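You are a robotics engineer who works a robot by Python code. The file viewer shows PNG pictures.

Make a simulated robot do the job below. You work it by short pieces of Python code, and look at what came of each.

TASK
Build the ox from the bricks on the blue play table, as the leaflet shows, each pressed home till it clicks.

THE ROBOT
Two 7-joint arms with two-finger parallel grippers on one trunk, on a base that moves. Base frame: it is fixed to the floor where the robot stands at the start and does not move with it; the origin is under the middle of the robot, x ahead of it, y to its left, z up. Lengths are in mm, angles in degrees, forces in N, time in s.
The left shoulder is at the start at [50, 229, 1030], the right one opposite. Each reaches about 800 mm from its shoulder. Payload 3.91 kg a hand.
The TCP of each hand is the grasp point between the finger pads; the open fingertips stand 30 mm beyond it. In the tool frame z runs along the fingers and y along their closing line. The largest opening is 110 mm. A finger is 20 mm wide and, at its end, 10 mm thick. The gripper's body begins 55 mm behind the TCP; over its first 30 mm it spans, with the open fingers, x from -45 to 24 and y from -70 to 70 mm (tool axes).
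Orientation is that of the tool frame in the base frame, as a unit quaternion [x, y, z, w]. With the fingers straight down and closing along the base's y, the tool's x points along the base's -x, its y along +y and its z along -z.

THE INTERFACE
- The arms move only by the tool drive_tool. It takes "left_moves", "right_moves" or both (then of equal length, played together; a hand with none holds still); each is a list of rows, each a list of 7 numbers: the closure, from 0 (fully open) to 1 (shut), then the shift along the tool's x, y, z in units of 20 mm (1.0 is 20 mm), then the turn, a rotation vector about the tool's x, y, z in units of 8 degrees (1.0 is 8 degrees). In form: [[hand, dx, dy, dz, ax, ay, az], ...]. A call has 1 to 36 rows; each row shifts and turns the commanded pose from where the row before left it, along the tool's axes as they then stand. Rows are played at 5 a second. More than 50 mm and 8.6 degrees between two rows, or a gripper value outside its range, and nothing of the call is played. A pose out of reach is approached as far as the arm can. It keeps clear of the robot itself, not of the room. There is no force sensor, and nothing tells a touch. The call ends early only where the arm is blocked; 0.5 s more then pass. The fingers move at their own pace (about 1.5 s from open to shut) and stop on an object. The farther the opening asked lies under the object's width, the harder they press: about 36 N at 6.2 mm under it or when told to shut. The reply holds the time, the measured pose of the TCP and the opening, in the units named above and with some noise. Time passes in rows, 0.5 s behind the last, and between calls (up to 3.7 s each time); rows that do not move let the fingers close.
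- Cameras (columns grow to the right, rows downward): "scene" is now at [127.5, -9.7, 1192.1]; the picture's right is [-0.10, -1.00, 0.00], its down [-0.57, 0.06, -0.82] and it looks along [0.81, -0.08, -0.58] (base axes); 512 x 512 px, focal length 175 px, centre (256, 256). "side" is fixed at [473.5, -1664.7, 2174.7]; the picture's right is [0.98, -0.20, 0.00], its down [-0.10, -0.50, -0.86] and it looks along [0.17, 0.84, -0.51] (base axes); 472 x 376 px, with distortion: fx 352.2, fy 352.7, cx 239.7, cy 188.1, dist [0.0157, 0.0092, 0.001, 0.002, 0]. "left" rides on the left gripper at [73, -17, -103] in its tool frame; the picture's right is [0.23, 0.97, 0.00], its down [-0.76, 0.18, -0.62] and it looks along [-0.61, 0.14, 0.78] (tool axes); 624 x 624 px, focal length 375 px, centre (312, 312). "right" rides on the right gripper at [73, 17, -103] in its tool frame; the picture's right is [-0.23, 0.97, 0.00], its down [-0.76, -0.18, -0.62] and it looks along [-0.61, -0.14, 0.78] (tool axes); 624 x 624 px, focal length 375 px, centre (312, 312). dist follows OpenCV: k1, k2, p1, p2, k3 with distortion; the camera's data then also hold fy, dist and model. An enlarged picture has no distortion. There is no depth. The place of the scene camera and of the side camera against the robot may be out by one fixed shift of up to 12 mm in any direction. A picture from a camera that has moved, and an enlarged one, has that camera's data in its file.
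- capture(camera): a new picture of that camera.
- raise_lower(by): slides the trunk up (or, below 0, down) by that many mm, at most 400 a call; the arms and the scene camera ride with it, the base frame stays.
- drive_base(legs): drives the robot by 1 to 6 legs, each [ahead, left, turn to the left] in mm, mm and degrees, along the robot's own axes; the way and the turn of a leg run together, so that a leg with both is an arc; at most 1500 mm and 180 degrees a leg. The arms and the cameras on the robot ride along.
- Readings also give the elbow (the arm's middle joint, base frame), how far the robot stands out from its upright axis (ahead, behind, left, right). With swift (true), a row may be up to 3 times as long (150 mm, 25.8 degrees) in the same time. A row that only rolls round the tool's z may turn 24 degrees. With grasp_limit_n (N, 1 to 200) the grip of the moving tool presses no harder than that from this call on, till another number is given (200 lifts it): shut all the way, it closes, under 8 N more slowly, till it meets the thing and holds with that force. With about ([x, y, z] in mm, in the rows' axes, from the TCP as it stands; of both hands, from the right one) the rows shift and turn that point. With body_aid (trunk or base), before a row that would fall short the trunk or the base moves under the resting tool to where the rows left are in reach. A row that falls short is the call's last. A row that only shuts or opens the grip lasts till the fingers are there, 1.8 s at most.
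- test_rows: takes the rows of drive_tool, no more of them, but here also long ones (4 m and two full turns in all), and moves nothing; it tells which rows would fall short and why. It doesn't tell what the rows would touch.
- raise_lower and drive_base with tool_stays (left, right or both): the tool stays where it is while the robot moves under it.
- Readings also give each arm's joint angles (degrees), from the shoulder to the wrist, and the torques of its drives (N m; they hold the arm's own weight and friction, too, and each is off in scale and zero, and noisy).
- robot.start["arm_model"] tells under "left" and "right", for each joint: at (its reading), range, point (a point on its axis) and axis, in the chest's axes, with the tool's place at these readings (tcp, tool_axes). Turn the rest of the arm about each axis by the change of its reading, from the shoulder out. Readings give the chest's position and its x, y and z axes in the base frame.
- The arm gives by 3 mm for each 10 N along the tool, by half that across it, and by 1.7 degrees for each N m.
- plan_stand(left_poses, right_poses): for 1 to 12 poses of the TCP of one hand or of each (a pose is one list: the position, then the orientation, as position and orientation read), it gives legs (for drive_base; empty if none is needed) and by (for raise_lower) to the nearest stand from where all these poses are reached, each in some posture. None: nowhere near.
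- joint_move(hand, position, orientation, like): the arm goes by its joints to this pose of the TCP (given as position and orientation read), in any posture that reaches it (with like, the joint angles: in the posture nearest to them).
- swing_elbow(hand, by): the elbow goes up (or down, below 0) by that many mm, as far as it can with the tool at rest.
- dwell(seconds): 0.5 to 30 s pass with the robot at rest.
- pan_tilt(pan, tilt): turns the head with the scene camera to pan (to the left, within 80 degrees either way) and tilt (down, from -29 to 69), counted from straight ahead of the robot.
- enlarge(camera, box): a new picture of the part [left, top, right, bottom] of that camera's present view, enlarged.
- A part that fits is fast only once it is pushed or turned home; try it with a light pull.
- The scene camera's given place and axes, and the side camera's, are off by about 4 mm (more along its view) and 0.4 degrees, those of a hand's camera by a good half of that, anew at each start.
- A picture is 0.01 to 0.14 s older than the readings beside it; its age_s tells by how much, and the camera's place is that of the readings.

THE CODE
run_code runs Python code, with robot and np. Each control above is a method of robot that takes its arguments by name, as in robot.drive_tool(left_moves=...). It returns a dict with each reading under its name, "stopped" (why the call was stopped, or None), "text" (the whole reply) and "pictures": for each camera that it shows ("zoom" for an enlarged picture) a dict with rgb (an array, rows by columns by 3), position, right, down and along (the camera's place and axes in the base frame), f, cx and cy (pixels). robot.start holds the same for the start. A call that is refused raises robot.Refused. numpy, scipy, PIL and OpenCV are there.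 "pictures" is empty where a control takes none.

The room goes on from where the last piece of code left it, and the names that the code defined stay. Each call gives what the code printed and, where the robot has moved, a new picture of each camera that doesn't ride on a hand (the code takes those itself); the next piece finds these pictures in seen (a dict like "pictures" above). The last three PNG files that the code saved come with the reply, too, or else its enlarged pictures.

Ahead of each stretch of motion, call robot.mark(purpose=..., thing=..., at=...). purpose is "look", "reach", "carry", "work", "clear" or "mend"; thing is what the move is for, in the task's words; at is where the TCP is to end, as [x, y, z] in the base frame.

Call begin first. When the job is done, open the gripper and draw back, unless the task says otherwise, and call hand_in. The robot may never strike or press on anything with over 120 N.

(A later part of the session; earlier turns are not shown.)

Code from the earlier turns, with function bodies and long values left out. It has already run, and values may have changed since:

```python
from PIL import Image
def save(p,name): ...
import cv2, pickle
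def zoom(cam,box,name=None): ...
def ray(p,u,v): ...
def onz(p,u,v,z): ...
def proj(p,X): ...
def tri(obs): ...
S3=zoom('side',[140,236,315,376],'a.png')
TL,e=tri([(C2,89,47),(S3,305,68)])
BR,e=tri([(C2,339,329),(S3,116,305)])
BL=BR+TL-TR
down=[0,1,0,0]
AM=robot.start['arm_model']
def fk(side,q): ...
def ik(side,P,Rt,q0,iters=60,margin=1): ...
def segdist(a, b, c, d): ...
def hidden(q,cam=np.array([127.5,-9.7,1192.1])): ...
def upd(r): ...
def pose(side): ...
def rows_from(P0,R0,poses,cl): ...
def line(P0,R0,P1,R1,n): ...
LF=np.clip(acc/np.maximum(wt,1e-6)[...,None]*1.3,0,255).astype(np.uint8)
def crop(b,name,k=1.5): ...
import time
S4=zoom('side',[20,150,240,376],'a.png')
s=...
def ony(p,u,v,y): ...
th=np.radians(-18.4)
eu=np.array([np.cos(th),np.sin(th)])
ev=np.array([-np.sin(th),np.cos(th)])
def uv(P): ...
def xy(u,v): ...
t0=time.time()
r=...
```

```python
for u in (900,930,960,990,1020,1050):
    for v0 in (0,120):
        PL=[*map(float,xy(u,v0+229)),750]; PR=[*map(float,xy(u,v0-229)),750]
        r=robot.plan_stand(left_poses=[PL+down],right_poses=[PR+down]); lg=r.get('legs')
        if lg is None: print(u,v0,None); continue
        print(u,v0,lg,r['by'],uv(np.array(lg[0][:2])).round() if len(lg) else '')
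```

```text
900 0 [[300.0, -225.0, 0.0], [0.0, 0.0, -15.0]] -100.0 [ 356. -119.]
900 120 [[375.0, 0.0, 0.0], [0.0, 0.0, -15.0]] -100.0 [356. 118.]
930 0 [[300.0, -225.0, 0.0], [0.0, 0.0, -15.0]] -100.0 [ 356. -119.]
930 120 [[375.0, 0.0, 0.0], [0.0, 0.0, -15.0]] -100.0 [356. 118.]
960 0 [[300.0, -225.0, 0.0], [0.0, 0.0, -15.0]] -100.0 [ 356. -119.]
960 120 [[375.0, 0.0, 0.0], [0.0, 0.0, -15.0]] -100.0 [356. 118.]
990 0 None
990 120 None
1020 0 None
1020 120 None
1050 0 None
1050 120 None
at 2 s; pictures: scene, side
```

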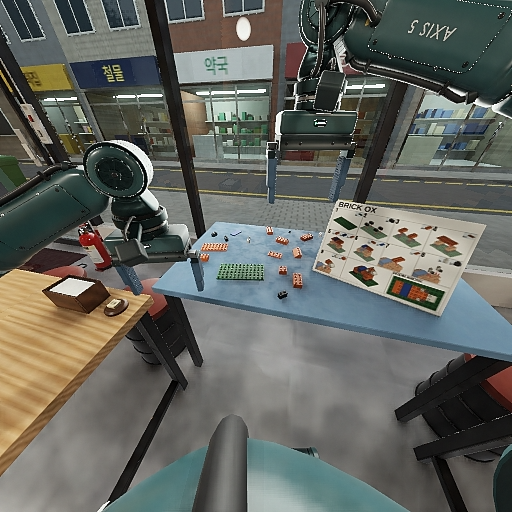

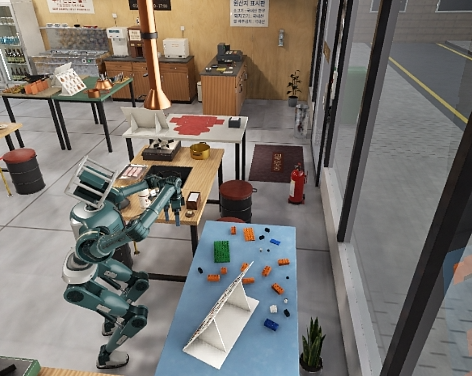

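```python
def avgzoom(cam,box,n=3):
    zs=[zoom(cam,box) for _ in range(n)]
    z=dict(zs[0]); z['rgb']=np.mean([q['rgb'] for q in zs],0).astype(np.uint8); return z
def ortho(tiles,z,u0,u1,v0,v1,s=2):
    # picture: up = +u, left = +v
    Vv,Uu=np.meshgrid(np.arange(v1,v0,-1/s),np.arange(u1,u0,-1/s))
    X=np.stack([Uu*eu[0]+Vv*ev[0],Uu*eu[1]+Vv*ev[1],np.full(Uu.shape,z)],-1)
    acc=np.zeros(Uu.shape+(3,));wt=np.zeros(Uu.shape)
    for t in tiles:
        q=proj(t,X).astype(np.float32);h,w=t['rgb'].shape[:2]
        im=cv2.remap(t['rgb'].astype(np.float32),q[...,0]-.5,q[...,1]-.5,cv2.INTER_CUBIC)
        ww=np.clip(np.minimum(np.minimum(q[...,0],w-1-q[...,0]),np.minimum(q[...,1],h-1-q[...,1])),0,30)
        acc+=im*ww[...,None];wt+=ww
    im=np.clip(acc/np.maximum(wt,1e-6)[...,None],0,255).astype(np.uint8).copy()
    for u in range(int(np.ceil(u0/100)*100),int(u1),100):
        y=int((u1-u)*s); cv2.line(im,(0,y),(15,y),(255,255,0),1); cv2.putText(im,str(u),(17,y+4),0,.45,(255,255,0),1)
    for v in range(int(np.ceil(v0/100)*100),int(v1),100):
        x=int((v1-v)*s); cv2.line(im,(x,0),(x,15),(255,255,0),1); cv2.putText(im,str(v),(x-12,28),0,.45,(255,255,0),1)
    return im
TS=[avgzoom('side',[x,y,x+78,y+62]) for x in(185,228) for y in(218,250,280)]
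TC=[avgzoom('scene',[x,y,x+85,y+85]) for x in(185,245) for y in(215,)]+[avgzoom('scene',[235,225,320,310])]
Image.fromarray(ortho(TS,735,480,1130,-360,520,1.6)).save('a.png')
Image.fromarray(ortho(TC,735,480,1130,-360,520,1.6)).save('b.png')
```

```text
at 2 s; pictures: a.png, b.png
```

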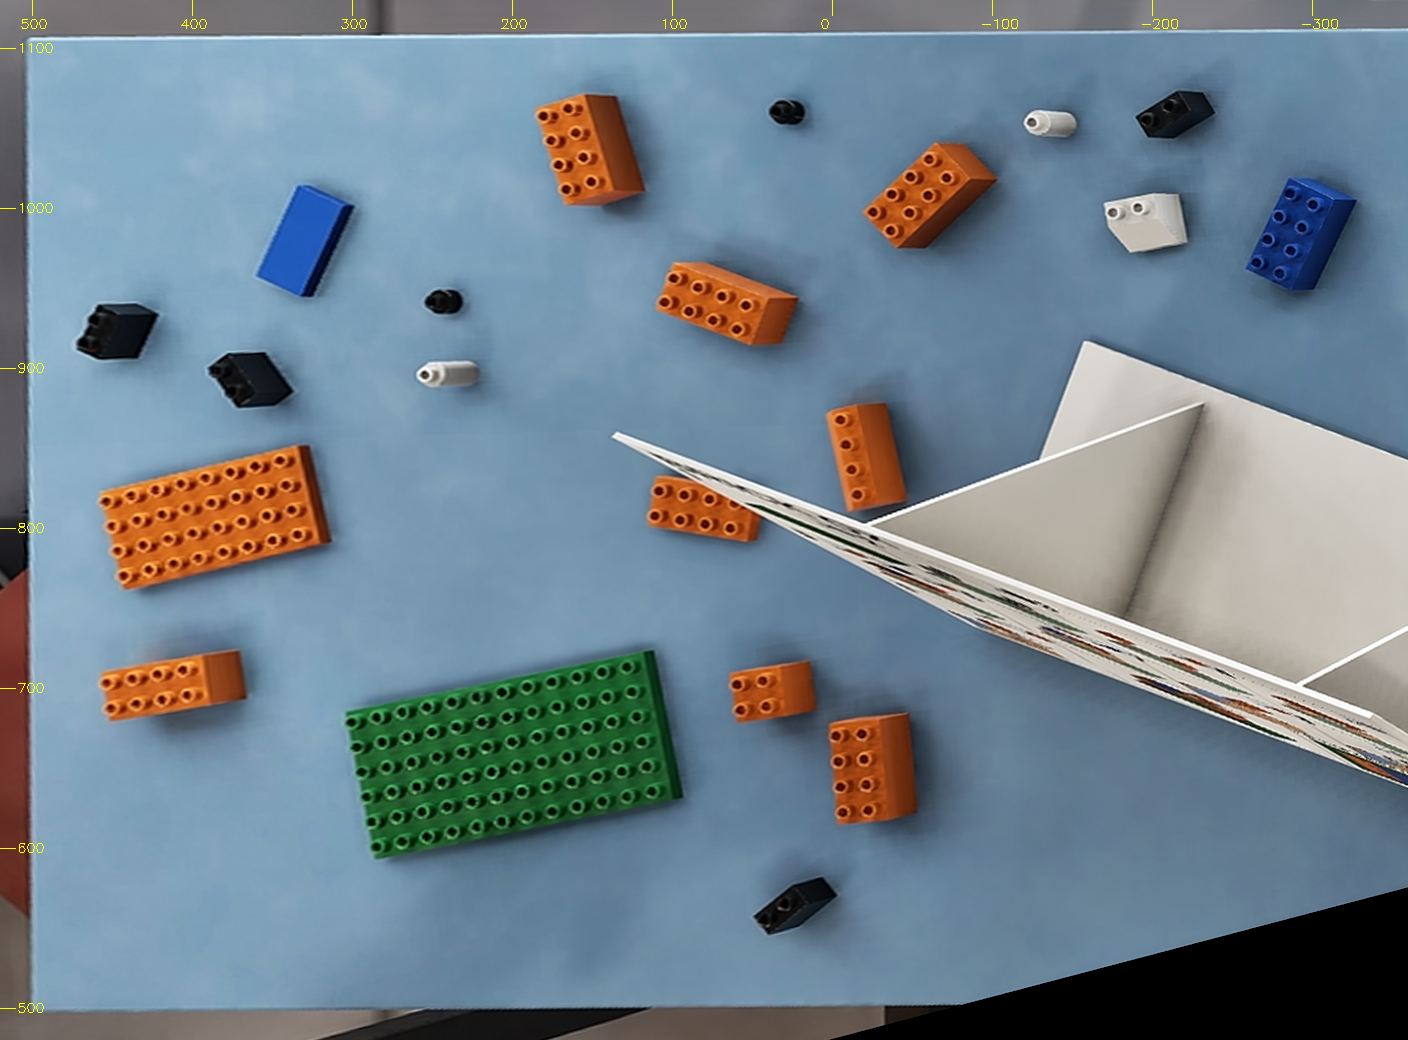

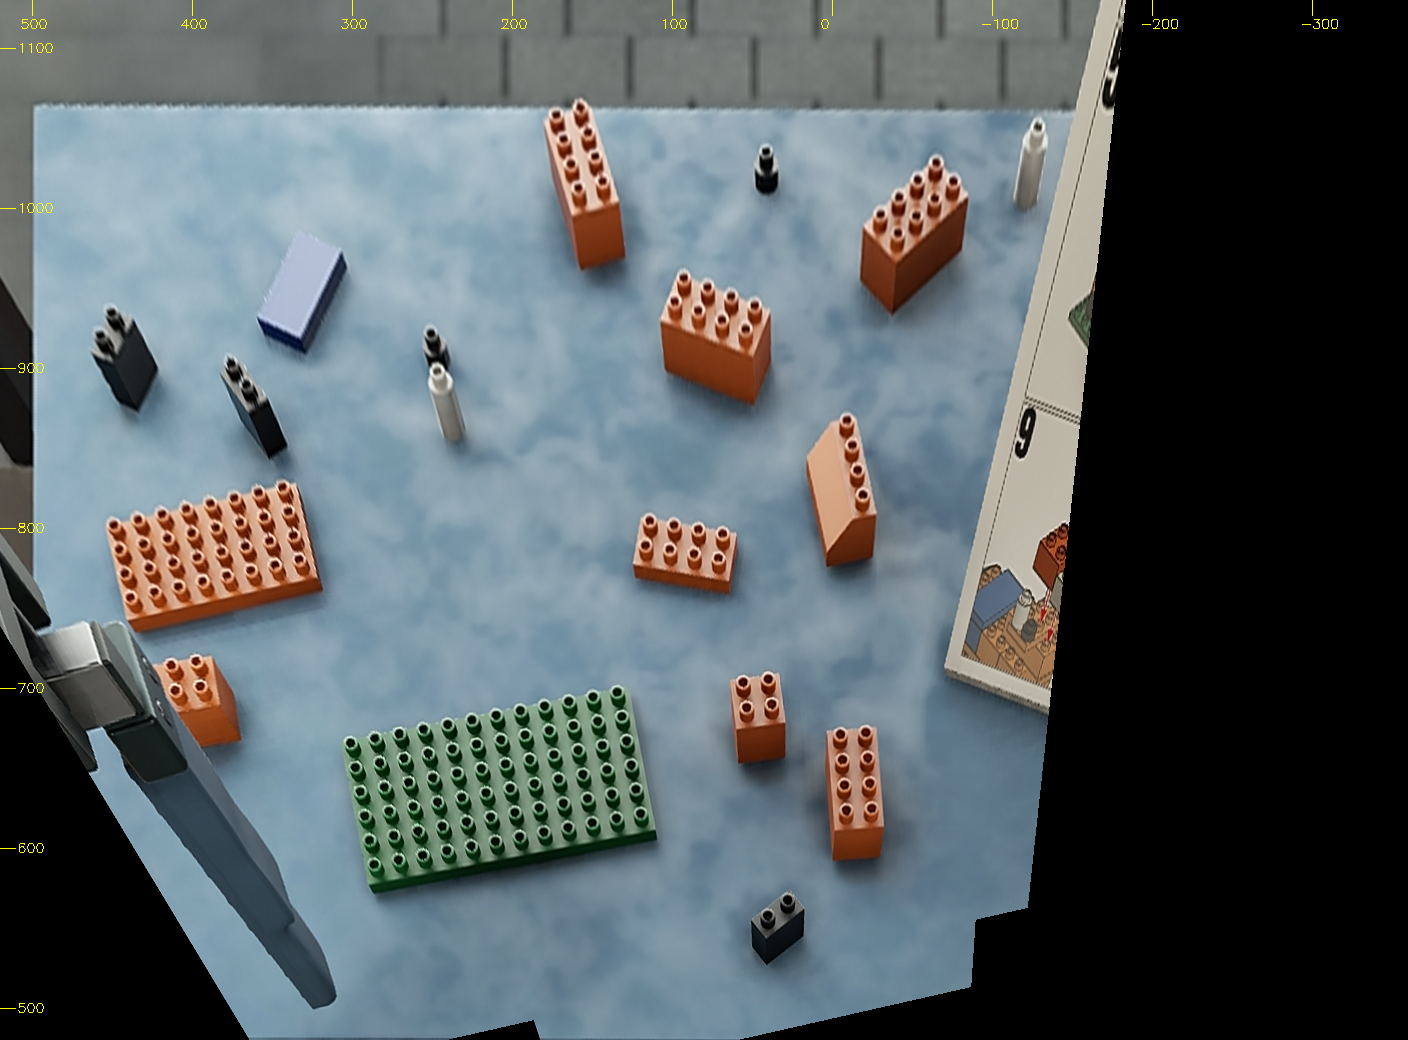

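```python
lib=r'''
import numpy as np, cv2
from scipy.spatial.transform import Rotation as Rot
from scipy.spatial import ConvexHull
from scipy.ndimage import map_coordinates
G=dict(pitch=16.0,gap=0.2,sr=4.8,hr=3.2,sh=3.6,bh=19.2,ph=6.4,lip=3.4)
def Tm(R=None,t=None):
    T=np.eye(4)
    if R is not None:T[:3,:3]=R
    if t is not None:T[:3,3]=t
    return T
def Rz(a): return Rot.from_euler('z',a,degrees=True).as_matrix()
def Tz(x,y,z,a): return Tm(Rz(a),[x,y,z])
def app(T,X): return np.asarray(X,float)@T[:3,:3].T+T[:3,3]
def inv(T): return Tm(T[:3,:3].T,-T[:3,:3].T@T[:3,3])
def yaw(T): return np.degrees(np.arctan2(T[1,0],T[0,0]))
def hull(V):
    e=np.unique(ConvexHull(np.array(V,float)).equations.round(6),axis=0); return ('h',e[:,:3],-e[:,3])
def box(x0,x1,y0,y1,z0,z1): return hull([[x,y,z] for x in(x0,x1) for y in(y0,y1) for z in(z0,z1)])
class Model:
    def __init__(s,kind,nx,ny):
        s.kind,s.nx,s.ny=kind,nx,ny; g=G; P=g['pitch']
        s.h=h=g['bh'] if kind in('brick','slope','round') else g['ph']
        a=nx*P/2-g['gap']; b=ny*P/2-g['gap']; s.a,s.b=a,b
        s.segs=[];s.circ=[];s.cyl=[];s.solids=[]
        st=[((i-(nx-1)/2)*P,(j-(ny-1)/2)*P) for i in range(nx) for j in range(ny)]
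        if kind in('round','rplate'):
            s.circ+=[(0,0,h,a,'body')]
            z0=g.get('foot',3.2); rf=g.get('footr',6.4)
            s.circ+=[(0,0,z0,a,'body'),(0,0,0,rf,'foot')]
            s.cyl+=[(0,0,z0,h,a,'body'),(0,0,0,z0,rf,'foot')]
        else:
            if kind=='slope':  # slope falls toward +x, studs on the -x row
                prof=[(-a,0),(a,0),(a,g['lip']),(0,h),(-a,h)]; st=[q for q in st if q[0]<0]
            else: prof=[(-a,0),(a,0),(a,h),(-a,h)]
            if kind=='tile': st=[]
            for k,(x,z) in enumerate(prof):
                x2,z2=prof[(k+1)%len(prof)]
                s.segs.append(((x,-b,z),(x,b,z),'bot' if z==0 else 'top'))
                for y in(-b,b): s.segs.append(((x,y,z),(x2,y,z2),'bot' if z==0 and z2==0 else('vert' if x==x2 else 'top')))
            s.solids.append(hull([[x,y,z] for x,z in prof for y in(-b,b)]))
        s.studs=st
        for x,y in st:
            s.circ+=[(x,y,h+g['sh'],g['sr'],'stud'),(x,y,h+g['sh'],g['hr'],'hole'),(x,y,h,g['sr'],'sbase')]
            s.cyl.append((x,y,h,h+g['sh'],g['sr'],'sside'))
    def samples(s,cam,step=1.5,tags=None):
        X=[];D=[];L=[]
        for p,q,t in s.segs:
            p=np.array(p,float);q=np.array(q,float);l=np.linalg.norm(q-p);n=max(2,int(l/step))
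            f=(0.7+(l-1.4)*(np.arange(n)+.5)/n)/l
            X.append(p+(q-p)*f[:,None]);D.append(np.tile((q-p)/l,(n,1)));L+=[t]*n
        for x,y,z,r,t in s.circ:
            n=max(12,int(2*np.pi*r/step));an=np.arange(n)*2*np.pi/n
            X.append(np.c_[x+r*np.cos(an),y+r*np.sin(an),np.full(n,z)]);D.append(np.c_[-np.sin(an),np.cos(an),np.zeros(n)]);L+=[t]*n
        for x,y,z0,z1,r,t in s.cyl:
            d=np.hypot(cam[0]-x,cam[1]-y)
            if d<r*2: continue
            a0=np.arctan2(cam[1]-y,cam[0]-x);da=np.arccos(r/d);n=max(1,int((z1-z0)/step))
            for an in(a0+da,a0-da):
                X.append(np.c_[np.full(n,x+r*np.cos(an)),np.full(n,y+r*np.sin(an)),z0+(z1-z0)*(np.arange(n)+.5)/n]);D.append(np.tile([0,0,1.],(n,1)));L+=[t]*n
        X=np.vstack(X);D=np.vstack(D);L=np.array(L)
        if tags is not None: m=np.isin(L,tags);X,D,L=X[m],D[m],L[m]
        return X,D,L
class Solid:
    def __init__(s,solids): s.solids=solids;s.cyl=[]
def blocked(M,T,X,cam,eps=0.12):
    Ti=inv(T);x=app(Ti,X);c=app(Ti,cam);d=c-x;n=np.linalg.norm(d,axis=1);d=d/n[:,None]
    out=np.zeros(len(X),bool)
    for _,A,b in M.solids:
        den=d@A.T;num=(b-eps)-x@A.T
        with np.errstate(divide='ignore',invalid='ignore'): t=num/den
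        lo=np.max(np.where(den<0,t,-1e9),1);hi=np.min(np.where(den>0,t,1e9),1)
        par=np.any((den==0)&(num<0),1)
        out|=(np.maximum(lo,0)<np.minimum(hi,n))&~par
    aa=d[:,0]**2+d[:,1]**2+1e-12;dz=np.where(np.abs(d[:,2])<1e-9,1e-9,d[:,2])
    for cx,cy,z0,z1,r,_ in M.cyl:
        px=x[:,0]-cx;py=x[:,1]-cy;bb=px*d[:,0]+py*d[:,1];disc=bb*bb-aa*(px*px+py*py-(r-eps)**2)
        sq=np.sqrt(np.maximum(disc,0));ta=(z0-x[:,2])/dz;tb=(z1-eps-x[:,2])/dz
        lo=np.maximum(np.maximum((-bb-sq)/aa,np.minimum(ta,tb)),0);hi=np.minimum((-bb+sq)/aa,np.maximum(ta,tb))
        out|=(disc>0)&(lo<hi)
    return out
def camT(p):
    M=np.array([p['right'],p['down'],p['along']],float).T;U,_,Vt=np.linalg.svd(M);return Tm(U@Vt,p['position'])
class View:
    def __init__(s,p,T=None,blur=1.0):
        s.rgb=p['rgb'];s.f=p['f'];s.cx=p['cx'];s.cy=p['cy'];s.T=camT(p) if T is None else T;s.T0=camT(p);s.occ=[];s._im={}
    def im(s,blur):
        if blur not in s._im:
            a=s.rgb.astype(np.float32); a=np.sqrt(a+8)*16
            s._im[blur]=cv2.GaussianBlur(a,(0,0),blur)
        return s._im[blur]
    def proj(s,X):
        c=app(inv(s.T),X);return np.stack([c[...,0]/c[...,2]*s.f+s.cx,c[...,1]/c[...,2]*s.f+s.cy],-1)
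    def onz(s,u,v,z):
        d=s.T[:3,:3]@np.array([(u-s.cx)/s.f,(v-s.cy)/s.f,1]);o=s.T[:3,3];return o+d*(z-o[2])/d[2]
PIXOFF=0.5
def look(im,uv):
    sh=uv.shape[:-1];u=uv.reshape(-1,2).astype(np.float32)-PIXOFF
    return np.stack([map_coordinates(im[...,k],[u[:,1],u[:,0]],order=1,mode='nearest') for k in range(3)],-1).reshape(sh+(3,))
def visible(V,parts,T,occ=(),step=1.5,tags=None):
    """parts: list of (Model, pose in the group's frame); returns points/tangents in the group's frame"""
    cam=V.T[:3,3];Xs=[];Ds=[];Ls=[]
    for M,Tp in parts:
        X,D,L=M.samples(app(inv(T@Tp),cam),step,tags);Xs.append(app(Tp,X));Ds.append(D@Tp[:3,:3].T);Ls.append(L)
    X=np.vstack(Xs);D=np.vstack(Ds);L=np.concatenate(Ls);W=app(T,X);q=V.proj(W);h,w=V.rgb.shape[:2]
    m=(q[:,0]>4)&(q[:,0]<w-4)&(q[:,1]>4)&(q[:,1]<h-4)&(app(inv(V.T),W)[:,2]>10)
    X,D,L,W=X[m],D[m],L[m],W[m]
    for M,To in list(occ)+list(V.occ)+[(M,T@Tp) for M,Tp in parts]:
        if len(X)==0:break
        m=~blocked(M,To,W,cam);X,D,L,W=X[m],D[m],L[m],W[m]
    return X,D,L
def normals(V,T,X,D):
    q=V.proj(app(T,X));t=V.proj(app(T,X+0.1*D))-q;t/=np.linalg.norm(t,axis=1)[:,None]+1e-9
    return q,np.c_[-t[:,1],t[:,0]]
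def search(V,T,X,D,rng,blur):
    q,n=normals(V,T,X,D);ss=np.arange(-rng-1,rng+1.01,0.5);t=np.c_[n[:,1],-n[:,0]]
    im=V.im(blur);pr=sum(look(im,q[:,None]+ss[None,:,None]*n[:,None]+k*t[:,None]) for k in(-1.2,0,1.2))/3
    g=np.linalg.norm(pr[:,2:]-pr[:,:-2],axis=2);ss=ss[1:-1]
    pk=np.zeros_like(g,bool);pk[:,1:-1]=(g[:,1:-1]>=g[:,:-2])&(g[:,1:-1]>g[:,2:])
    sc=np.where(pk,np.sqrt(g)*np.exp(-0.5*(ss/(0.7*rng))**2),0);k=np.clip(sc.argmax(1),1,len(ss)-2);i=np.arange(len(k))
    a,b,c=g[i,k-1],g[i,k],g[i,k+1];off=np.clip(0.5*(a-c)/np.minimum(a-2*b+c,-1e-6),-1,1)*0.5
    w=np.where(sc.max(1)>0,np.clip((b*blur-1.2)/6,0,1),0)
    return q+(ss[k]+off)[:,None]*n,n,w
def pert(T,d): return T@Tm(Rot.from_rotvec(np.radians(d[3:])).as_matrix(),d[:3])
def coarse(views,parts,T,dxy=8,da=8,occ=(),sxy=1.0,sa=2.0,blur=1.5,tags=None,step=2.5,dz=(0,)):
    data=[]
    for V in views:
        X,D,L=visible(V,parts,T,occ,step,tags)
        if len(X)<5: continue
        if len(X)>500: k=np.random.RandomState(0).choice(len(X),500,False);X,D=X[k],D[k]
        im=V.im(blur);gx=cv2.Sobel(im,cv2.CV_32F,1,0)/8;gy=cv2.Sobel(im,cv2.CV_32F,0,1)/8
        data.append((V,X,D,(gx*gx).sum(2),(gx*gy).sum(2),(gy*gy).sum(2)))
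    rx,ry=(dxy,dxy) if np.isscalar(dxy) else dxy
    sh=np.array([[x,y,z] for x in np.arange(-rx,rx+.01,sxy) for y in np.arange(-ry,ry+.01,sxy) for z in dz]);best=(-1,)
    for a in np.arange(-da,da+.01,sa):
        Ta=pert(T,np.array([0,0,0,0,0,a]));sc=np.zeros(len(sh))
        for V,X,D,xx,xy,yy in data:
            _,n=normals(V,Ta,X,D);q=V.proj(app(Ta,X)[None]+(sh@T[:3,:3].T)[:,None]);h,w=xx.shape
            iu=np.clip(q[...,0].astype(int),0,w-1);iv=np.clip(q[...,1].astype(int),0,h-1)
            e=xx[iv,iu]*n[:,0]**2+2*xy[iv,iu]*n[:,0]*n[:,1]+yy[iv,iu]*n[:,1]**2
            sc+=(np.maximum(e,0)**0.25).sum(1)
        k=sc.argmax()
        if sc[k]>best[0]: best=(sc[k],a,sh[k])
    return pert(T,np.r_[best[2],0,0,best[1]])
def fit(views,parts,T,dof=(0,1,5),occ=(),rngs=(8,5,3,3),blur=1.0,tags=None,step=1.5,prior=None,verbose=False):
    T0=T.copy();dof=list(dof)
    for rng in rngs:
        obs=[]
        for V in views:
            X,D,L=visible(V,parts,T,occ,step,tags)
            if len(X)<3: continue
            obs.append((V,X,L)+search(V,T,X,D,rng,blur))
        w0=np.concatenate([o[5] for o in obs])
        def res(T): return np.concatenate([((V.proj(app(T,X))-e)*n).sum(1) for V,X,L,e,n,w in obs])
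        for it in range(6):
            r=res(T);J=np.stack([(res(pert(T,np.eye(6)[k]*0.02))-r)/0.02 for k in dof],1)
            c=max(0.8,rng*0.6*0.7**it);w=w0/(1+(r/c)**2)**2
            H=(J.T*w)@J/20;gq=(J.T*w)@r/20
            if prior is not None:
                E=inv(T0)@T;e=np.r_[E[:3,3],np.degrees(Rot.from_matrix(E[:3,:3]).as_rotvec())][dof];iw=1/np.array(prior,float)**2
                H=H+np.diag(iw);gq=gq+iw*e
            d=np.zeros(6);d[dof]=-np.linalg.solve(H+1e-6*np.eye(len(dof)),gq);T=pert(T,d)
    r=res(T);L=np.concatenate([o[2] for o in obs]);good=(w0>.3)&(np.abs(r)<1.5)
    info=dict(n=len(r),inl=round(float(good.mean()),2),rms=round(float(np.sqrt(np.mean(r[good]**2))),2) if good.any() else None,sd=np.sqrt(np.diag(np.linalg.inv(H+1e-6*np.eye(len(dof))))).round(2))
    if verbose: info['obs']=obs
    return T,info
def overlay(V,items,scale=1,gain=1.0,occ=(),crop=None,step=1.0):
    im=np.clip(255*(V.rgb/255.)**(1/gain),0,255).astype(np.uint8)
    im=cv2.resize(im,None,fx=scale,fy=scale,interpolation=cv2.INTER_CUBIC);cols=[(255,0,255),(0,255,255),(255,255,0),(0,255,0)]
    for k,(parts,T) in enumerate(items):
        oc=list(occ)+[(M,T2@Tp) for j,(p2,T2) in enumerate(items) if j!=k for M,Tp in p2]
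        X,D,L=visible(V,parts,T,oc,step)
        if len(X)==0: continue
        for q in V.proj(app(T,X))*scale-.5: cv2.circle(im,(int(round(q[0]*8)),int(round(q[1]*8))),6,cols[k%4],-1,cv2.LINE_AA,3)
    if crop is not None: im=im[int(crop[1]*scale):int(crop[3]*scale),int(crop[0]*scale):int(crop[2]*scale)]
    return im
'''
open('vis.py','w').write(lib); exec(lib)
I4=np.eye(4)
def spec(): return dict(green=('plate',12,6),blk=('brick',2,1),b24=('brick',4,2),p48=('plate',8,4),p24=('plate',4,2),tile=('tile',4,2),s24=('slope',2,4),s22=('slope',2,2),b22=('brick',2,2),cyl=('round',1,1),eye=('rplate',1,1))
MOD={k:Model(*v) for k,v in spec().items()}
# name: model,u,v,yaw in the table frame (from +u toward +v)
init={'green':('green',659,192,101),'blk_a':('blk',923,455,-25),'blk_b':('blk',893,370,35),'blk_c':('blk',561,33,-52),'blk_d':('blk',1059,-205,-55),
'o_a':('b24',1037,165,17),'o_b':('b24',940,76,69),'o_c':('b24',646,-14,3),'o_d':('b24',1008,-52,-43),'o_e':('b24',699,424,99),'blue':('b24',986,-286,-26),
'p48':('p48',806,384,103),'p24':('p24',810,77,83),'tile':('tile',982,325,-28),'s24':('s24',843,-7,102),'s22':('s22',991,-187,188),'b22':('b22',694,47,6),
'cyl_a':('cyl',896,248,0),'cyl_b':('cyl',1053,-128,0),'eye_a':('eye',942,236,0),'eye_b':('eye',1060,22,0)}
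ZT=716.0
VS=[View(t) for t in TS]; VC=[View(t) for t in TC]
PP={};PM={}
for k,(m,u,v,a) in init.items():
    T=Tz(*xy(u,v),ZT,a-18.4); parts=[(MOD[m],I4)]; PM[k]=m
    rd=m in('cyl','eye')
    T=coarse(VS,parts,T,dxy=7,da=0 if rd else 8,blur=1.0)
    T,info=fit(VS,parts,T,dof=(0,1) if rd else (0,1,5),rngs=(3,2),blur=0.8)
    PP[k]=T; print(k,T[:3,3].round(1),uv(T[:3,3]).round(),round(yaw(T),1),info['n'],info['inl'])
ims=[overlay(V,[([(MOD[PM[k]],I4)],PP[k]) for k in PP],scale=1.6,step=3) for V in (VS[0],VS[3],VS[1],VS[5])]
Image.fromarray(np.vstack([np.hstack(ims[:2]),np.hstack(ims[2:])])).save('a.png')
```

```text
green [688.1 -17.5 716. ] [658. 201.] 82.9 6783 0.87
blk_a [1020.5  144.5  716. ] [923. 459.] -44.3 219 0.92
blk_b [965.4  74.7 716. ] [892. 376.] 18.6 357 0.89
blk_c [ 542.9 -146.   716. ] [561.  33.] -70.0 446 0.92
blk_d [ 939.8 -530.1  716. ] [1059. -206.] -77.5 313 0.93
o_a [1034.8 -174.4  716. ] [1037.  161.] -1.2 1194 0.93
o_b [ 916.  -225.4  716. ] [940.  75.] 51.2 1259 0.93
o_c [ 609.6 -220.   716. ] [648. -16.] -13.5 1202 0.95
o_d [ 940.2 -367.8  716. ] [1008.  -52.] -65.1 1234 0.93
o_e [797.8 180.4 716. ] [700. 423.] 81.2 1210 0.92
blue [ 843.7 -581.8  716. ] [ 984. -286.] -44.4 617 0.94
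p48 [890.5 114.2 716. ] [809. 389.] 84.8 3888 0.86
p24 [ 791.9 -179.5  716. ] [808.  80.] 61.8 2316 0.75
tile [1035.2   11.8  716. ] [979. 338.] -53.7 201 0.36
s24 [ 798.  -272.2  716. ] [843.  -6.] 83.8 1643 0.88
s22 [ 881.  -490.9  716. ] [ 991. -188.] 171.7 499 0.84
b22 [ 675.3 -175.8  716. ] [696.  46.] -10.2 700 0.95
cyl_a [929.  -46.5 716. ] [896. 249.] -18.4 324 0.9
cyl_b [ 959.  -454.7  716. ] [1054. -129.] -18.4 254 0.94
eye_a [971.  -63.9 716. ] [942. 246.] -18.4 216 0.44
eye_b [1016.6 -306.4  716. ] [1061.   30.] -18.4 188 0.51
at 2 s; pictures: a.png
```

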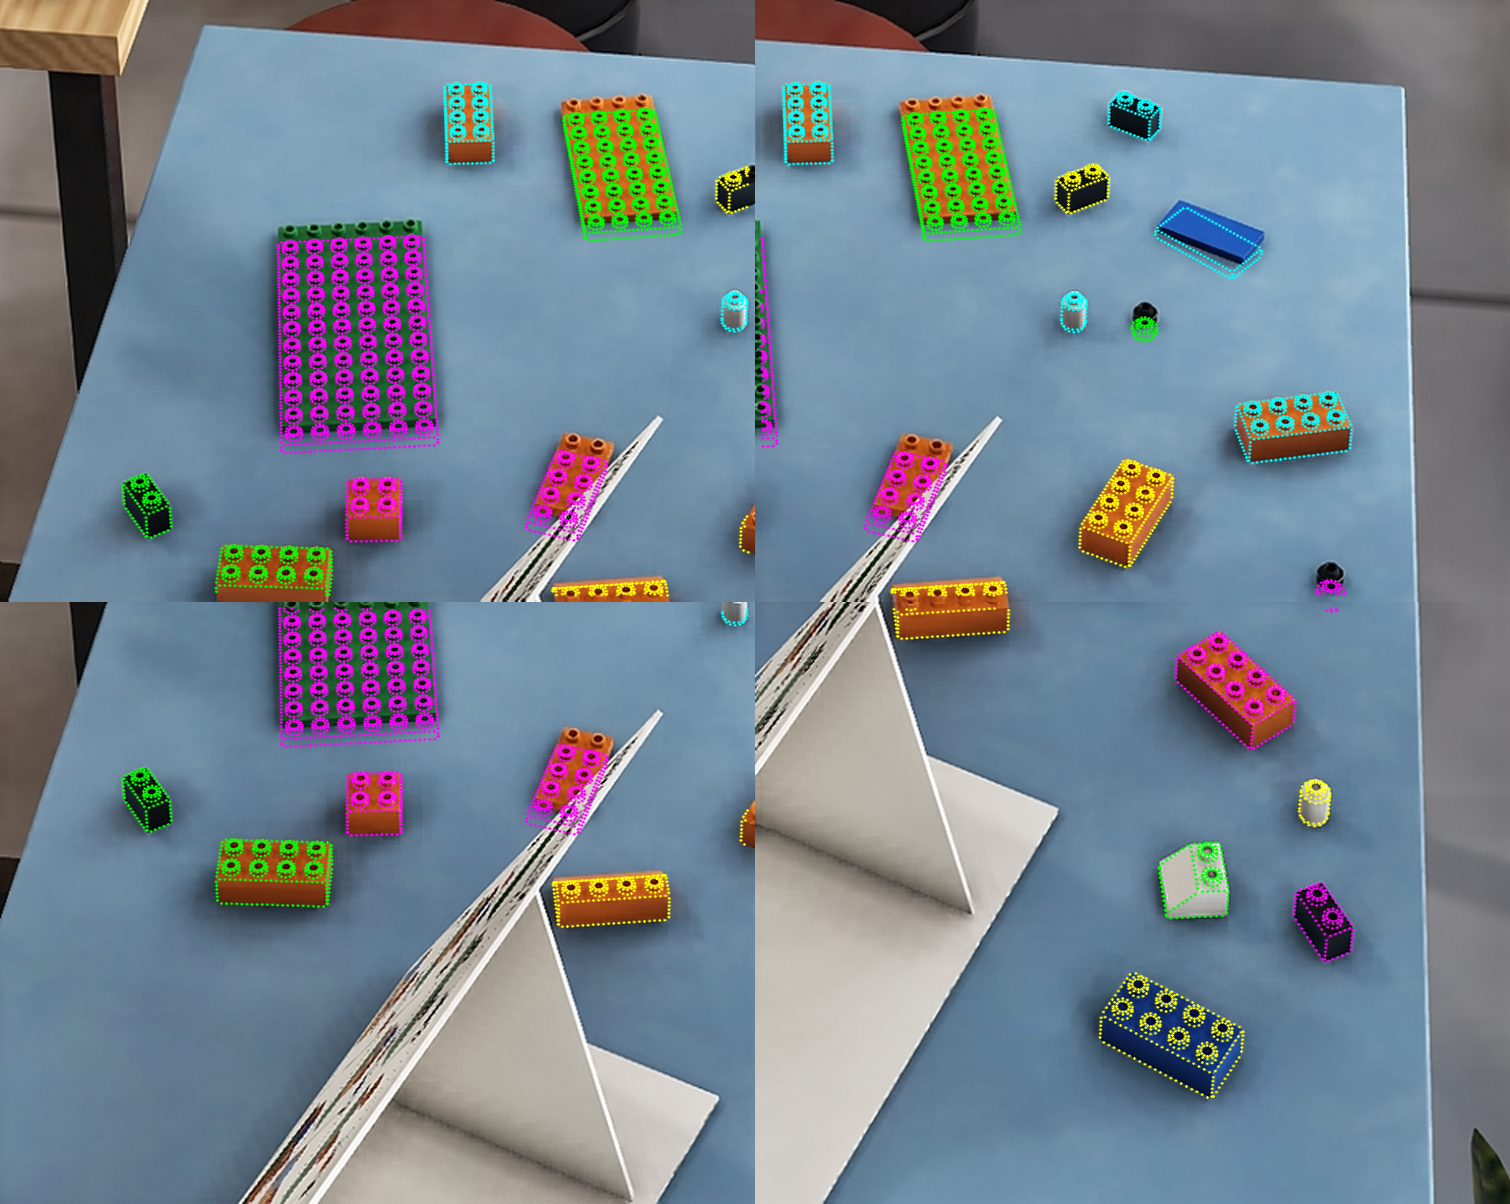

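```python
for k in('green','p48','p24','tile','eye_a','eye_b'):
    T=PP[k].copy(); T[:2,3]+=ev*(16 if k in('green','p48','p24') else 12); parts=[(MOD[PM[k]],I4)]; rd=PM[k]=='eye'
    T=coarse(VS,parts,T,dxy=5,da=0 if rd else 8,blur=1.0)
    T,info=fit(VS,parts,T,dof=(0,1) if rd else (0,1,5),rngs=(3,2),blur=0.8); PP[k]=T; print(k,T[:3,3].round(1),round(yaw(T),1),info['inl'])
PC={}
for k in PP:
    if k in('blue','s22','blk_d','o_e'): continue
    parts=[(MOD[PM[k]],I4)]; rd=PM[k] in('eye','cyl')
    T=coarse(VC,parts,PP[k],dxy=7,da=0 if rd else 4,blur=1.0)
    T,info=fit(VC,parts,T,dof=(0,1) if rd else (0,1,5),rngs=(3,2),blur=0.8); PC[k]=T
    print(k,uv(PP[k][:3,3]).round(),(T[:3,3]-PP[k][:3,3]).round(1),round(yaw(T)-yaw(PP[k]),1),info['inl'])
ims=[overlay(V,[([(MOD[PM[k]],I4)],PC[k]) for k in PC],scale=1.5,step=3) for V in (VC[0],VC[1])]
Image.fromarray(np.hstack(ims)).save('a.png')
```

```text
green [690.   -1.5 716. ] 83.0 0.96
p48 [892. 130. 716.] 84.9 0.94
p24 [ 799.4 -165.4  716. ] 62.4 0.85
tile [1039.8   21.5  716. ] -43.2 1.0
eye_a [974.9 -51.6 716. ] -18.4 0.88
eye_b [1020.4 -294.   716. ] -18.4 0.88
green [655. 216.] [-2.5 -0.8  0. ] 0.1 0.81
blk_a [923. 459.] [-4.6 -7.5  0. ] 2.3 0.89
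blk_b [892. 376.] [-4.9 -6.4  0. ] -1.7 0.93
blk_c [561.  33.] [-1.4  1.7  0. ] -0.3 0.97
o_a [1037.  161.] [-7.1 -1.8  0. ] -0.8 0.93
o_b [940.  75.] [-7.1  0.3  0. ] -0.9 0.96
o_c [648. -16.] [-3.2  3.   0. ] -0.4 0.97
o_d [1008.  -52.] [-8.7  3.2  0. ] 0.3 0.93
p48 [805. 405.] [-3.3 -5.5  0. ] -0.1 0.88
p24 [811.  95.] [-4.9  0.3  0. ] -0.9 0.94
tile [980. 349.] [-5.7 -5.5  0. ] -0.2 0.95
s24 [843.  -6.] [-5.6  2.6  0. ] -0.7 0.92
b22 [696.  46.] [-3.6  1.6  0. ] -0.6 0.97
cyl_a [896. 249.] [-5.2 -2.5  0. ] 0.0 0.91
cyl_b [1054. -129.] [-4.6  2.8  0. ] 0.0 0.81
eye_a [941. 259.] [-5.8 -2.3  0. ] 0.0 0.88
eye_b [1061.   43.] [-8.8  1.3  0. ] 0.0 0.85
at 2 s; pictures: a.png
```

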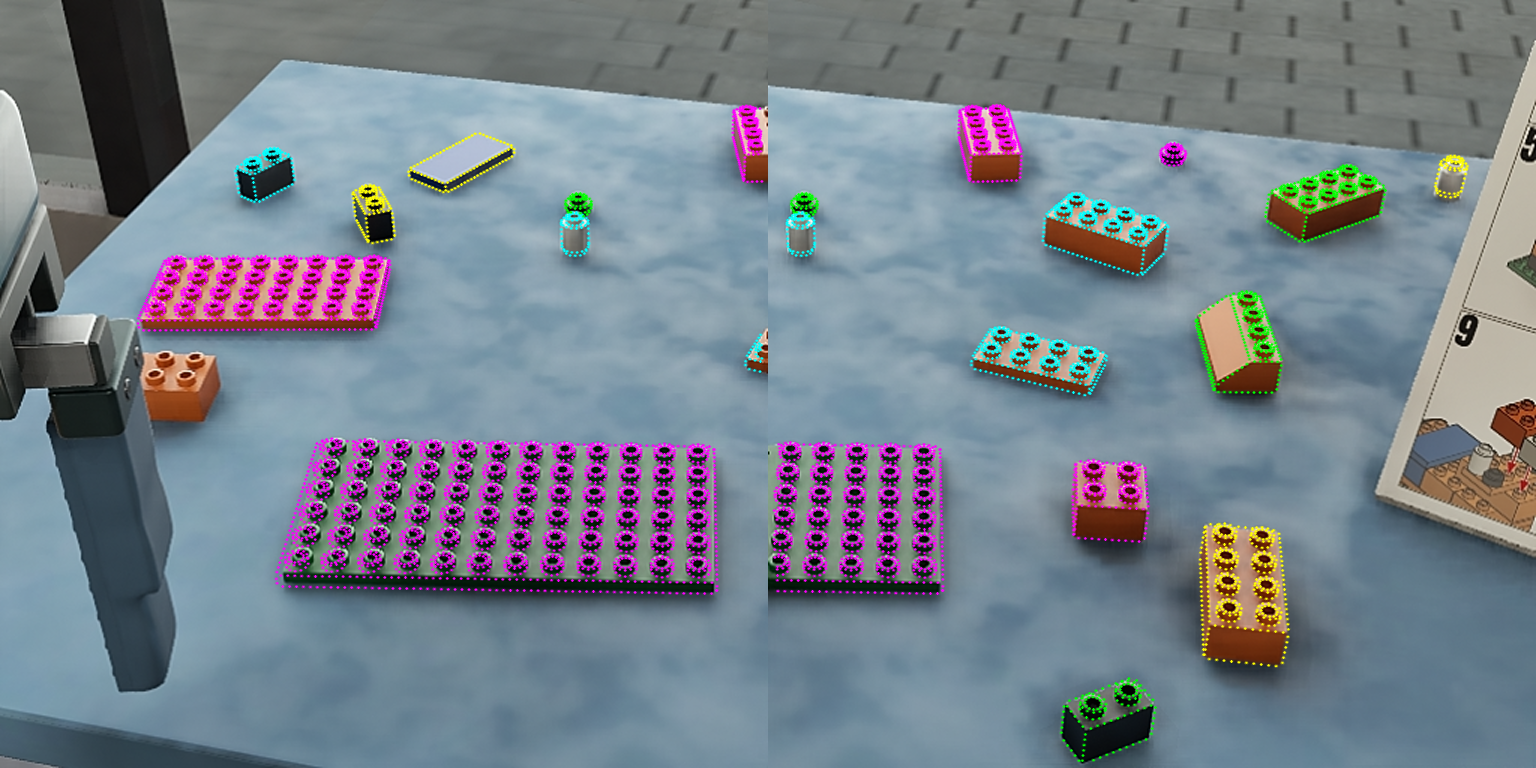

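```python
def Rtool(psi):
    # fingers down, tool x toward world angle psi
    c,s=np.cos(np.radians(psi)),np.sin(np.radians(psi))
    return np.array([[c,s,0],[s,-c,0],[0,0,-1.]])
def q4(R): return [float(x) for x in Rot.from_matrix(R).as_quat()]
def probe(x,y,h,dz,r=545):
    B=Tz(x,y,0,h); Ls=[];Rs=[]
    for a in (-10,45,100):
        for zz in (0,):
            d=np.array([np.cos(np.radians(a)),np.sin(np.radians(a))])*r
            Ls.append([*map(float,app(B,[50+d[0],229+d[1],1030+dz-190]))]+q4(Rtool(h+90)))
            Rs.append([*map(float,app(B,[50+d[0],-229-d[1],1030+dz-190]))]+q4(Rtool(h+90)))
    q=robot.plan_stand(left_poses=Ls,right_poses=Rs); return q.get('legs'),q.get('by')
for (x,y) in [(300,0),(300,-75),(300,-150),(375,75),(300,75)]:
    for h in (15,30,45):
        print((x,y),uv(np.array([x,y])).round(),h,[probe(x,y,h,dz,565) for dz in (0,100)])
```

```text
(300, 0) [285.  95.] 15 [([[300.0, 0.0, 0.0], [0.0, 0.0, 15.0]], -100.0), (None, None)]
(300, 0) [285.  95.] 30 [([[300.0, 0.0, 0.0], [0.0, 0.0, 30.0]], -100.0), (None, None)]
(300, 0) [285.  95.] 45 [(None, None), (None, None)]
(300, -75) [308.  24.] 15 [([[300.0, -75.0, 0.0], [0.0, 0.0, 15.0]], -100.0), (None, None)]
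(300, -75) [308.  24.] 30 [(None, None), (None, None)]
(300, -75) [308.  24.] 45 [(None, None), (None, None)]
(300, -150) [332. -48.] 15 [(None, None), (None, None)]
(300, -150) [332. -48.] 30 [(None, None), (None, None)]
(300, -150) [332. -48.] 45 [(None, None), (None, None)]
(375, 75) [332. 190.] 15 [(None, None), (None, None)]
(375, 75) [332. 190.] 30 [(None, None), (None, None)]
(375, 75) [332. 190.] 45 [(None, None), (None, None)]
(300, 75) [261. 166.] 15 [([[300.0, 75.0, 0.0], [0.0, 0.0, 15.0]], -100.0), (None, None)]
(300, 75) [261. 166.] 30 [([[300.0, 75.0, 0.0], [0.0, 0.0, 30.0]], -100.0), (None, None)]
(300, 75) [261. 166.] 45 [(None, None), (None, None)]
at 2 s; pictures: scene, side
```

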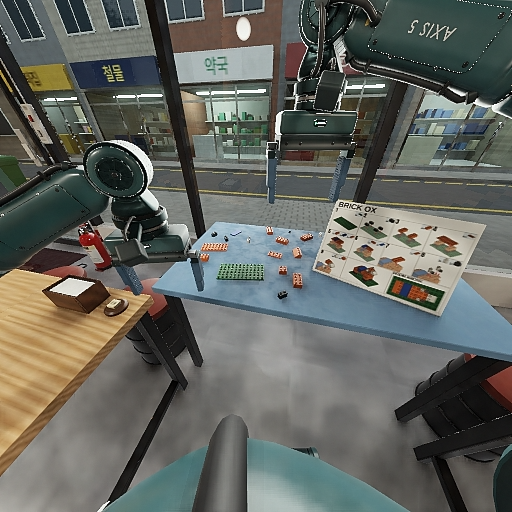

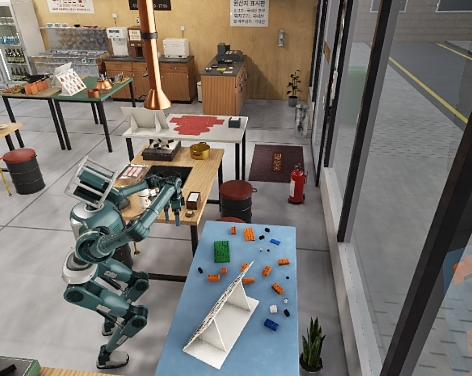

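```python
for r in (565,540):
    print(r,[probe(0,0,0,dz,r) for dz in (-100,0,100,200)])
print([probe(0,0,h,0,550) for h in (15,30,45,60)])
for (x,y) in [(300,0),(300,-75),(300,-150),(300,75),(225,-225),(375,75)]:
    for h in (15,30,60):
        print((x,y),uv(np.array([x,y])).round(),h,[probe(x,y,h,dz,555) for dz in (100,200,300)])
```

```text
565 [([], -100.0), ([], 0.0), ([], 100.0), ([], 200.0)]
540 [([[75.0, 0.0, 0.0]], -100.0), ([[75.0, 0.0, 0.0]], 0.0), ([[75.0, 0.0, 0.0]], 100.0), ([[75.0, 0.0, 0.0]], 200.0)]
[([[0.0, 0.0, 15.0]], 0.0), ([[0.0, 0.0, 30.0]], 0.0), (None, None), ([[0.0, 0.0, 60.0]], 0.0)]
(300, 0) [285.  95.] 15 [(None, None), (None, None), (None, None)]
(300, 0) [285.  95.] 30 [(None, None), (None, None), (None, None)]
(300, 0) [285.  95.] 60 [(None, None), (None, None), (None, None)]
(300, -75) [308.  24.] 15 [(None, None), (None, None), (None, None)]
(300, -75) [308.  24.] 30 [(None, None), (None, None), (None, None)]
(300, -75) [308.  24.] 60 [(None, None), (None, None), (None, None)]
(300, -150) [332. -48.] 15 [(None, None), (None, None), (None, None)]
(300, -150) [332. -48.] 30 [(None, None), (None, None), (None, None)]
(300, -150) [332. -48.] 60 [(None, None), (None, None), (None, None)]
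(300, 75) [261. 166.] 15 [(None, None), (None, None), (None, None)]
(300, 75) [261. 166.] 30 [(None, None), (None, None), (None, None)]
(300, 75) [261. 166.] 60 [([[300.0, 75.0, 0.0], [0.0, 0.0, 60.0]], 0.0), (None, None), (None, None)]
(225, -225) [ 285. -142.] 15 [(None, None), (None, None), (None, None)]
(225, -225) [ 285. -142.] 30 [(None, None), (None, None), (None, None)]
(225, -225) [ 285. -142.] 60 [(None, None), (None, None), (None, None)]
(375, 75) [332. 190.] 15 [(None, None), (None, None), (None, None)]
(375, 75) [332. 190.] 30 [(None, None), (None, None), (None, None)]
(375, 75) [332. 190.] 60 [(None, None), (None, None), (None, None)]
at 2 s; pictures: scene, side
```

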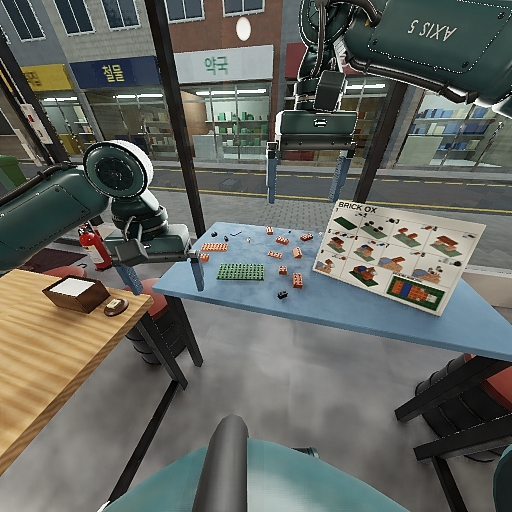

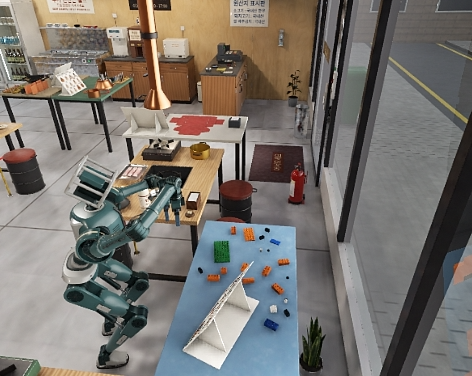

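```python
cands=sorted([(x,y) for x in (150,225,300,375) for y in (-225,-150,-75,0,75) if 150<uv(np.array([x,y]))[0]<385 and -150<uv(np.array([x,y]))[1]<200],key=lambda c:uv(np.array(c))[0])
print([tuple(uv(np.array(c)).round().astype(int).tolist()) for c in cands])
t0=time.time()
for h in (-15,15,30,60):
    for dz in (-200,-100,0,100,200):
        s=''
        for (x,y) in cands:
            lg,by=probe(x,y,h,dz,568)
            ok=lg is not None and len(lg)>0 and lg[0][:2]==[x,y] and by==dz and lg[-1][2]==h
            s+=' Y' if ok else (' .' if lg is None else ' o')
        print(h,dz,s,round(time.time()-t0))
```

```text
[(166, -24), (190, -95), (190, 142), (213, 71), (237, 0), (261, -71), (261, 166), (285, -142), (285, 95), (308, 24), (332, -48), (332, 190), (356, -119), (356, 118), (380, 47)]
-15 -200  Y Y Y Y Y Y Y Y Y Y Y . o o . 6
-15 -100  Y Y Y Y Y Y Y Y Y Y Y . Y Y . 11
-15 0  Y Y Y Y Y Y Y Y Y Y o . o o . 16
-15 100  Y Y Y Y Y Y Y Y Y Y . . . . . 21
-15 200  Y Y Y Y Y Y Y Y Y Y . . . . . 26
15 -200  Y Y Y Y Y Y Y Y Y Y . . . . . 30
15 -100  Y Y Y Y Y Y Y Y Y Y . . . . . 36
15 0  Y Y Y Y Y o o o o o . . . . . 41
15 100  Y Y Y Y Y . . . . . . . . . . 46
15 200  Y Y Y Y Y . . . . . . . . . . 51
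30 -200  Y Y Y Y Y Y Y Y Y . . . . . . 56
30 -100  Y Y Y Y Y Y Y Y Y . . . . . . 60
30 0  Y Y Y Y o o o o o . . . . . . 65
30 100  Y Y Y Y . . . . . . . . . . . 71
30 200  Y Y Y Y . . . . . . . . . . . 76
60 -200  Y Y Y Y Y Y Y Y Y Y . . . . . 81
60 -100  Y Y Y Y Y Y Y Y Y o . . . . . 86
60 0  Y Y Y Y Y Y Y o o . . . . . . 91
60 100  Y Y Y Y Y Y o . . . . . . . . 96
60 200  Y Y Y Y Y Y . . . . . . . . . 101
at 2 s; pictures: scene, side
```

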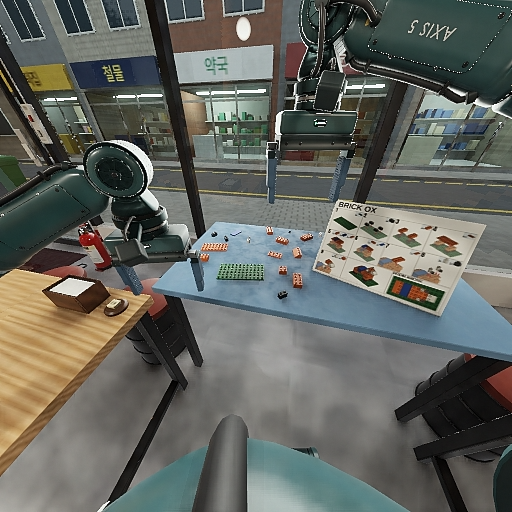

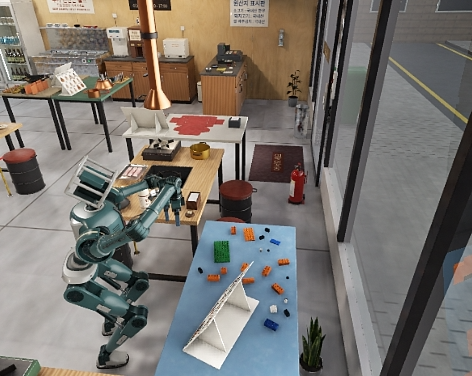

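```python
nrm=np.array([0.769,-0.639,0]); 
BB1=np.array([826,-422,718.]);BB2=np.array([563,-752,718.])
def quadpts(a,b,c,n,m): return np.array([a+(b-a)*s+(c-a)*t for s in np.linspace(0,1,n) for t in np.linspace(0,1,m)])
LEAF=[quadpts(BL,BR,TL,30,22)]
# ribs
for uvp in [(298,206),(233,313)]:
    foot=onz(S3,*uvp,720); s=((foot-BL)[:2]@(BR-BL)[:2])/np.linalg.norm((BR-BL)[:2])**2
    top=BL+(BR-BL)*s+(TL-BL)*0.85; print(round(s,2),foot.round(),top.round())
    LEAF.append(np.array([top+(foot-top)*t for t in np.linspace(0,1,20)]))
LEAF=np.vstack(LEAF)
def sd(P,a,b):
    ab=b-a;t=np.clip((P-a)@ab/(ab@ab+1e-9),0,1);return np.linalg.norm(a+t[:,None]*ab-P,axis=1).min()
def caps(side,q,C):
    p,R,pts,axs=fk(side,q); pts=app(C,pts);p=app(C,p);R=C[:3,:3]@R; sg=1 if side=='right' else -1
    return [('up',pts[1],pts[3],55),('fore',pts[3],pts[5],46),('wr',pts[5],p-R[:,2]*70,50),('body',p-R[:,2]*85+R[:,1]*45,p-R[:,2]*85-R[:,1]*45,45),
            ('cam',p+R@np.array([78,17*sg,-108]),p+R@np.array([40,0,-170]),32)]
def clear(side,q,C):
    return min((sd(LEAF,a,b)-r,n) for n,a,b,r in caps(side,q,C))
def chestT(u0,v0,h,dz): return Tz(*xy(u0,v0),1029.7+dz,h-18.4)
def selfmotion(side,q,P,Rt,step=6,n=60):
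    out=[q];rg=np.array(AM[side]['range'])
    for sg in(1,-1):
        qq=q.copy();prev=None
        for i in range(n):
            p,R,pts,axs=fk(side,qq);J=np.array([np.r_[np.cross(a,p-c),200*a] for a,c in zip(axs,pts)]).T
            nv=np.linalg.svd(J)[2][-1]
            nv=nv*sg if prev is None else nv*np.sign(nv@prev)
            prev=nv;qn=qq+nv*step
            if ((qn<rg[:,0]+4)|(qn>rg[:,1]-4))[:6].any(): break
            qn[6]=np.clip(qn[6],-150,150)
            Rn=fk(side,qn)[1]; psi=np.degrees(np.arctan2(Rn[1,0],Rn[0,0]))
            qq,e,a=ik(side,P,Rtool(psi),qn)
            if e>1:break
            out.append(qq) if sg>0 else out.insert(0,qq)
    return out
def survey(stand,names):
    C=chestT(*stand)
    for k in names:
        Pw=np.r_[PP[k][:2,3],ZT+(37 if k!='green' else 90)];P=app(inv(C),Pw)
        d=P-np.array([50,-229,0]);ang=np.degrees(np.arctan2(d[1],d[0]));D=np.linalg.norm(d+[0,0,190])
        if D>603: print(' ',k,'too far',round(D));continue
        sol=None
        for q0 in ([83,60,-72,80,-89,90,0],[40,70,-40,80,-80,90,0],[120,50,-100,60,-50,90,0]):
            R0=fk('right',q0)[1];q,e,a=ik('right',P,Rtool(np.degrees(np.arctan2(R0[1,0],R0[0,0]))),q0,iters=150,margin=5)
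            if e<1 and a<.5: sol=q;break
        if sol is None: print(' ',k,'no ik',round(D));continue
        S=selfmotion('right',sol,P,None);cl=[clear('right',s,C)[0] for s in S];ez=[fk('right',s)[2][3][2]+C[2,3] for s in S];b=int(np.argmax(cl))
        print(' ',k,'D',round(D),'dir',round(ang),'elbow z',round(min(ez)),round(max(ez)),'best clear',round(cl[b]),'z',round(ez[b]),S[b].round()[:6],'ok>25: z',[round(f([z for z,c in zip(ez,cl) if c>25] or [0])) for f in(min,max)])
for st in [(262,-250,78,50),(290,-80,48,-100),(275,-130,60,50)]:
    print(st);survey(st,['blk_d','blue','s22','cyl_b','o_d','green','blk_c','o_c'])
```

```text
0.21 [ 763. -487.  720.] [ 720. -449.  936.]
0.81 [ 607. -681.  720.] [ 561. -640.  936.]
(262, -250, 78, 50)
  blk_d D 581 dir -74 elbow z 1066 1102 best clear 44 z 1100 [-56. 103. -19.  44. -17.  55.] ok>25: z [1066, 1102]
  blue D 508 dir -82 elbow z 867 1173 best clear 60 z 1168 [  4. 110. -80.  75. -23.  38.] ok>25: z [1077, 1173]
  s22 D 517 dir -71 elbow z 902 1167 best clear 42 z 1151 [-12. 107. -51.  72. -39.  43.] ok>25: z [1076, 1167]
  cyl_b D 586 dir -66 elbow z 934 1069 best clear 20 z 1069 [  94.   80. -139.   41.  -52.   63.] ok>25: z [0, 0]
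  o_d D 565 dir -57 elbow z 906 1079 best clear 3 z 1079 [ 100.   77. -139.   52.  -62.   61.] ok>25: z [0, 0]
  green D 499 dir -7 elbow z 904 1151 best clear 203 z 1151 [ 109.   35. -140.   78.  -63.   57.] ok>25: z [904, 1151]
  blk_c D 320 dir -1 elbow z 855 1128 best clear 139 z 1128 [ 107.   49. -141.  124. -103.   53.] ok>25: z [1013, 1128]
  o_c D 309 dir -21 elbow z 854 1091 best clear 65 z 1091 [ 107.   76. -140.  127. -108.   62.] ok>25: z [1054, 1091]
(290, -80, 48, -100)
  blk_d D 566 dir -49 elbow z 852 981 best clear -39 z 971 [ 118.   72. -132.   52.  -74.   84.] ok>25: z [0, 0]
  blue D 499 dir -58 elbow z 873 1113 best clear 19 z 1111 [-26. 135. -42.  78. -12.  52.] ok>25: z [0, 0]
  s22 D 498 dir -47 elbow z 853 955 best clear -42 z 955 [ 138.   83. -142.   79.  -84.   87.] ok>25: z [0, 0]
  cyl_b D 564 dir -41 elbow z 854 993 best clear -35 z 993 [ 119.   61. -142.   53.  -63.   79.] ok>25: z [0, 0]
  o_d D 535 dir -32 elbow z 849 1007 best clear -33 z 1007 [ 121.   58. -141.   66.  -65.   76.] ok>25: z [0, 0]
  green D 448 dir 21 elbow z 894 1138 best clear 212 z 1138 [ 135.    8. -141.   93.  -38.   59.] ok>25: z [894, 1138]
  blk_c no ik 239
  o_c no ik 237
(275, -130, 60, 50)
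  blk_d D 577 dir -61 elbow z 921 1075 best clear 31 z 1075 [  97.   77. -140.   46.  -56.   62.] ok>25: z [1066, 1075]
  blue D 512 dir -70 elbow z 901 1171 best clear 56 z 1169 [-35. 115. -44.  74. -13.  37.] ok>25: z [1086, 1171]
  s22 D 511 dir -58 elbow z 1066 1171 best clear 39 z 1162 [-45. 117. -22.  74. -30.  40.] ok>25: z [1096, 1171]
  cyl_b D 576 dir -53 elbow z 920 1078 best clear 24 z 1078 [  97.   69. -141.   46.  -54.   61.] ok>25: z [0, 0]
  o_d D 549 dir -44 elbow z 890 1091 best clear 8 z 1091 [ 101.   66. -141.   60.  -63.   59.] ok>25: z [0, 0]
  green D 454 dir 9 elbow z 902 1180 best clear 224 z 1180 [ 113.   21. -141.   92.  -63.   51.] ok>25: z [902, 1180]
  blk_c D 278 dir 15 elbow z 851 1142 best clear 156 z 1142 [ 107.   34. -142.  133. -111.   50.] ok>25: z [1020, 1142]
  o_c D 274 dir -9 elbow z 858 1101 best clear 74 z 1101 [ 105.   65. -140.  134. -113.   60.] ok>25: z [1056, 1101]
at 2 s; pictures: none, as the robot has not moved
```

```python
def cap(cam,n=3):
    zs=[robot.capture(camera=cam)['pictures'][cam] for _ in range(n)]
    z=dict(zs[0]); z['rgb']=np.mean([q['rgb'] for q in zs],0).astype(np.uint8); return z
HL=cap('left');HR=cap('right')
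a=overlay(View(HL),[([(MOD[PM[k]],I4)],PP[k]) for k in ('green','blk_c')],scale=1.3,step=6)
b=overlay(View(HR),[([(MOD[PM[k]],I4)],PP[k]) for k in ('green','blk_c','o_c','b22')],scale=1.3,step=6)
Image.fromarray(np.hstack([a,b])).save('a.png')
```

```text
at 2 s; pictures: a.png
```

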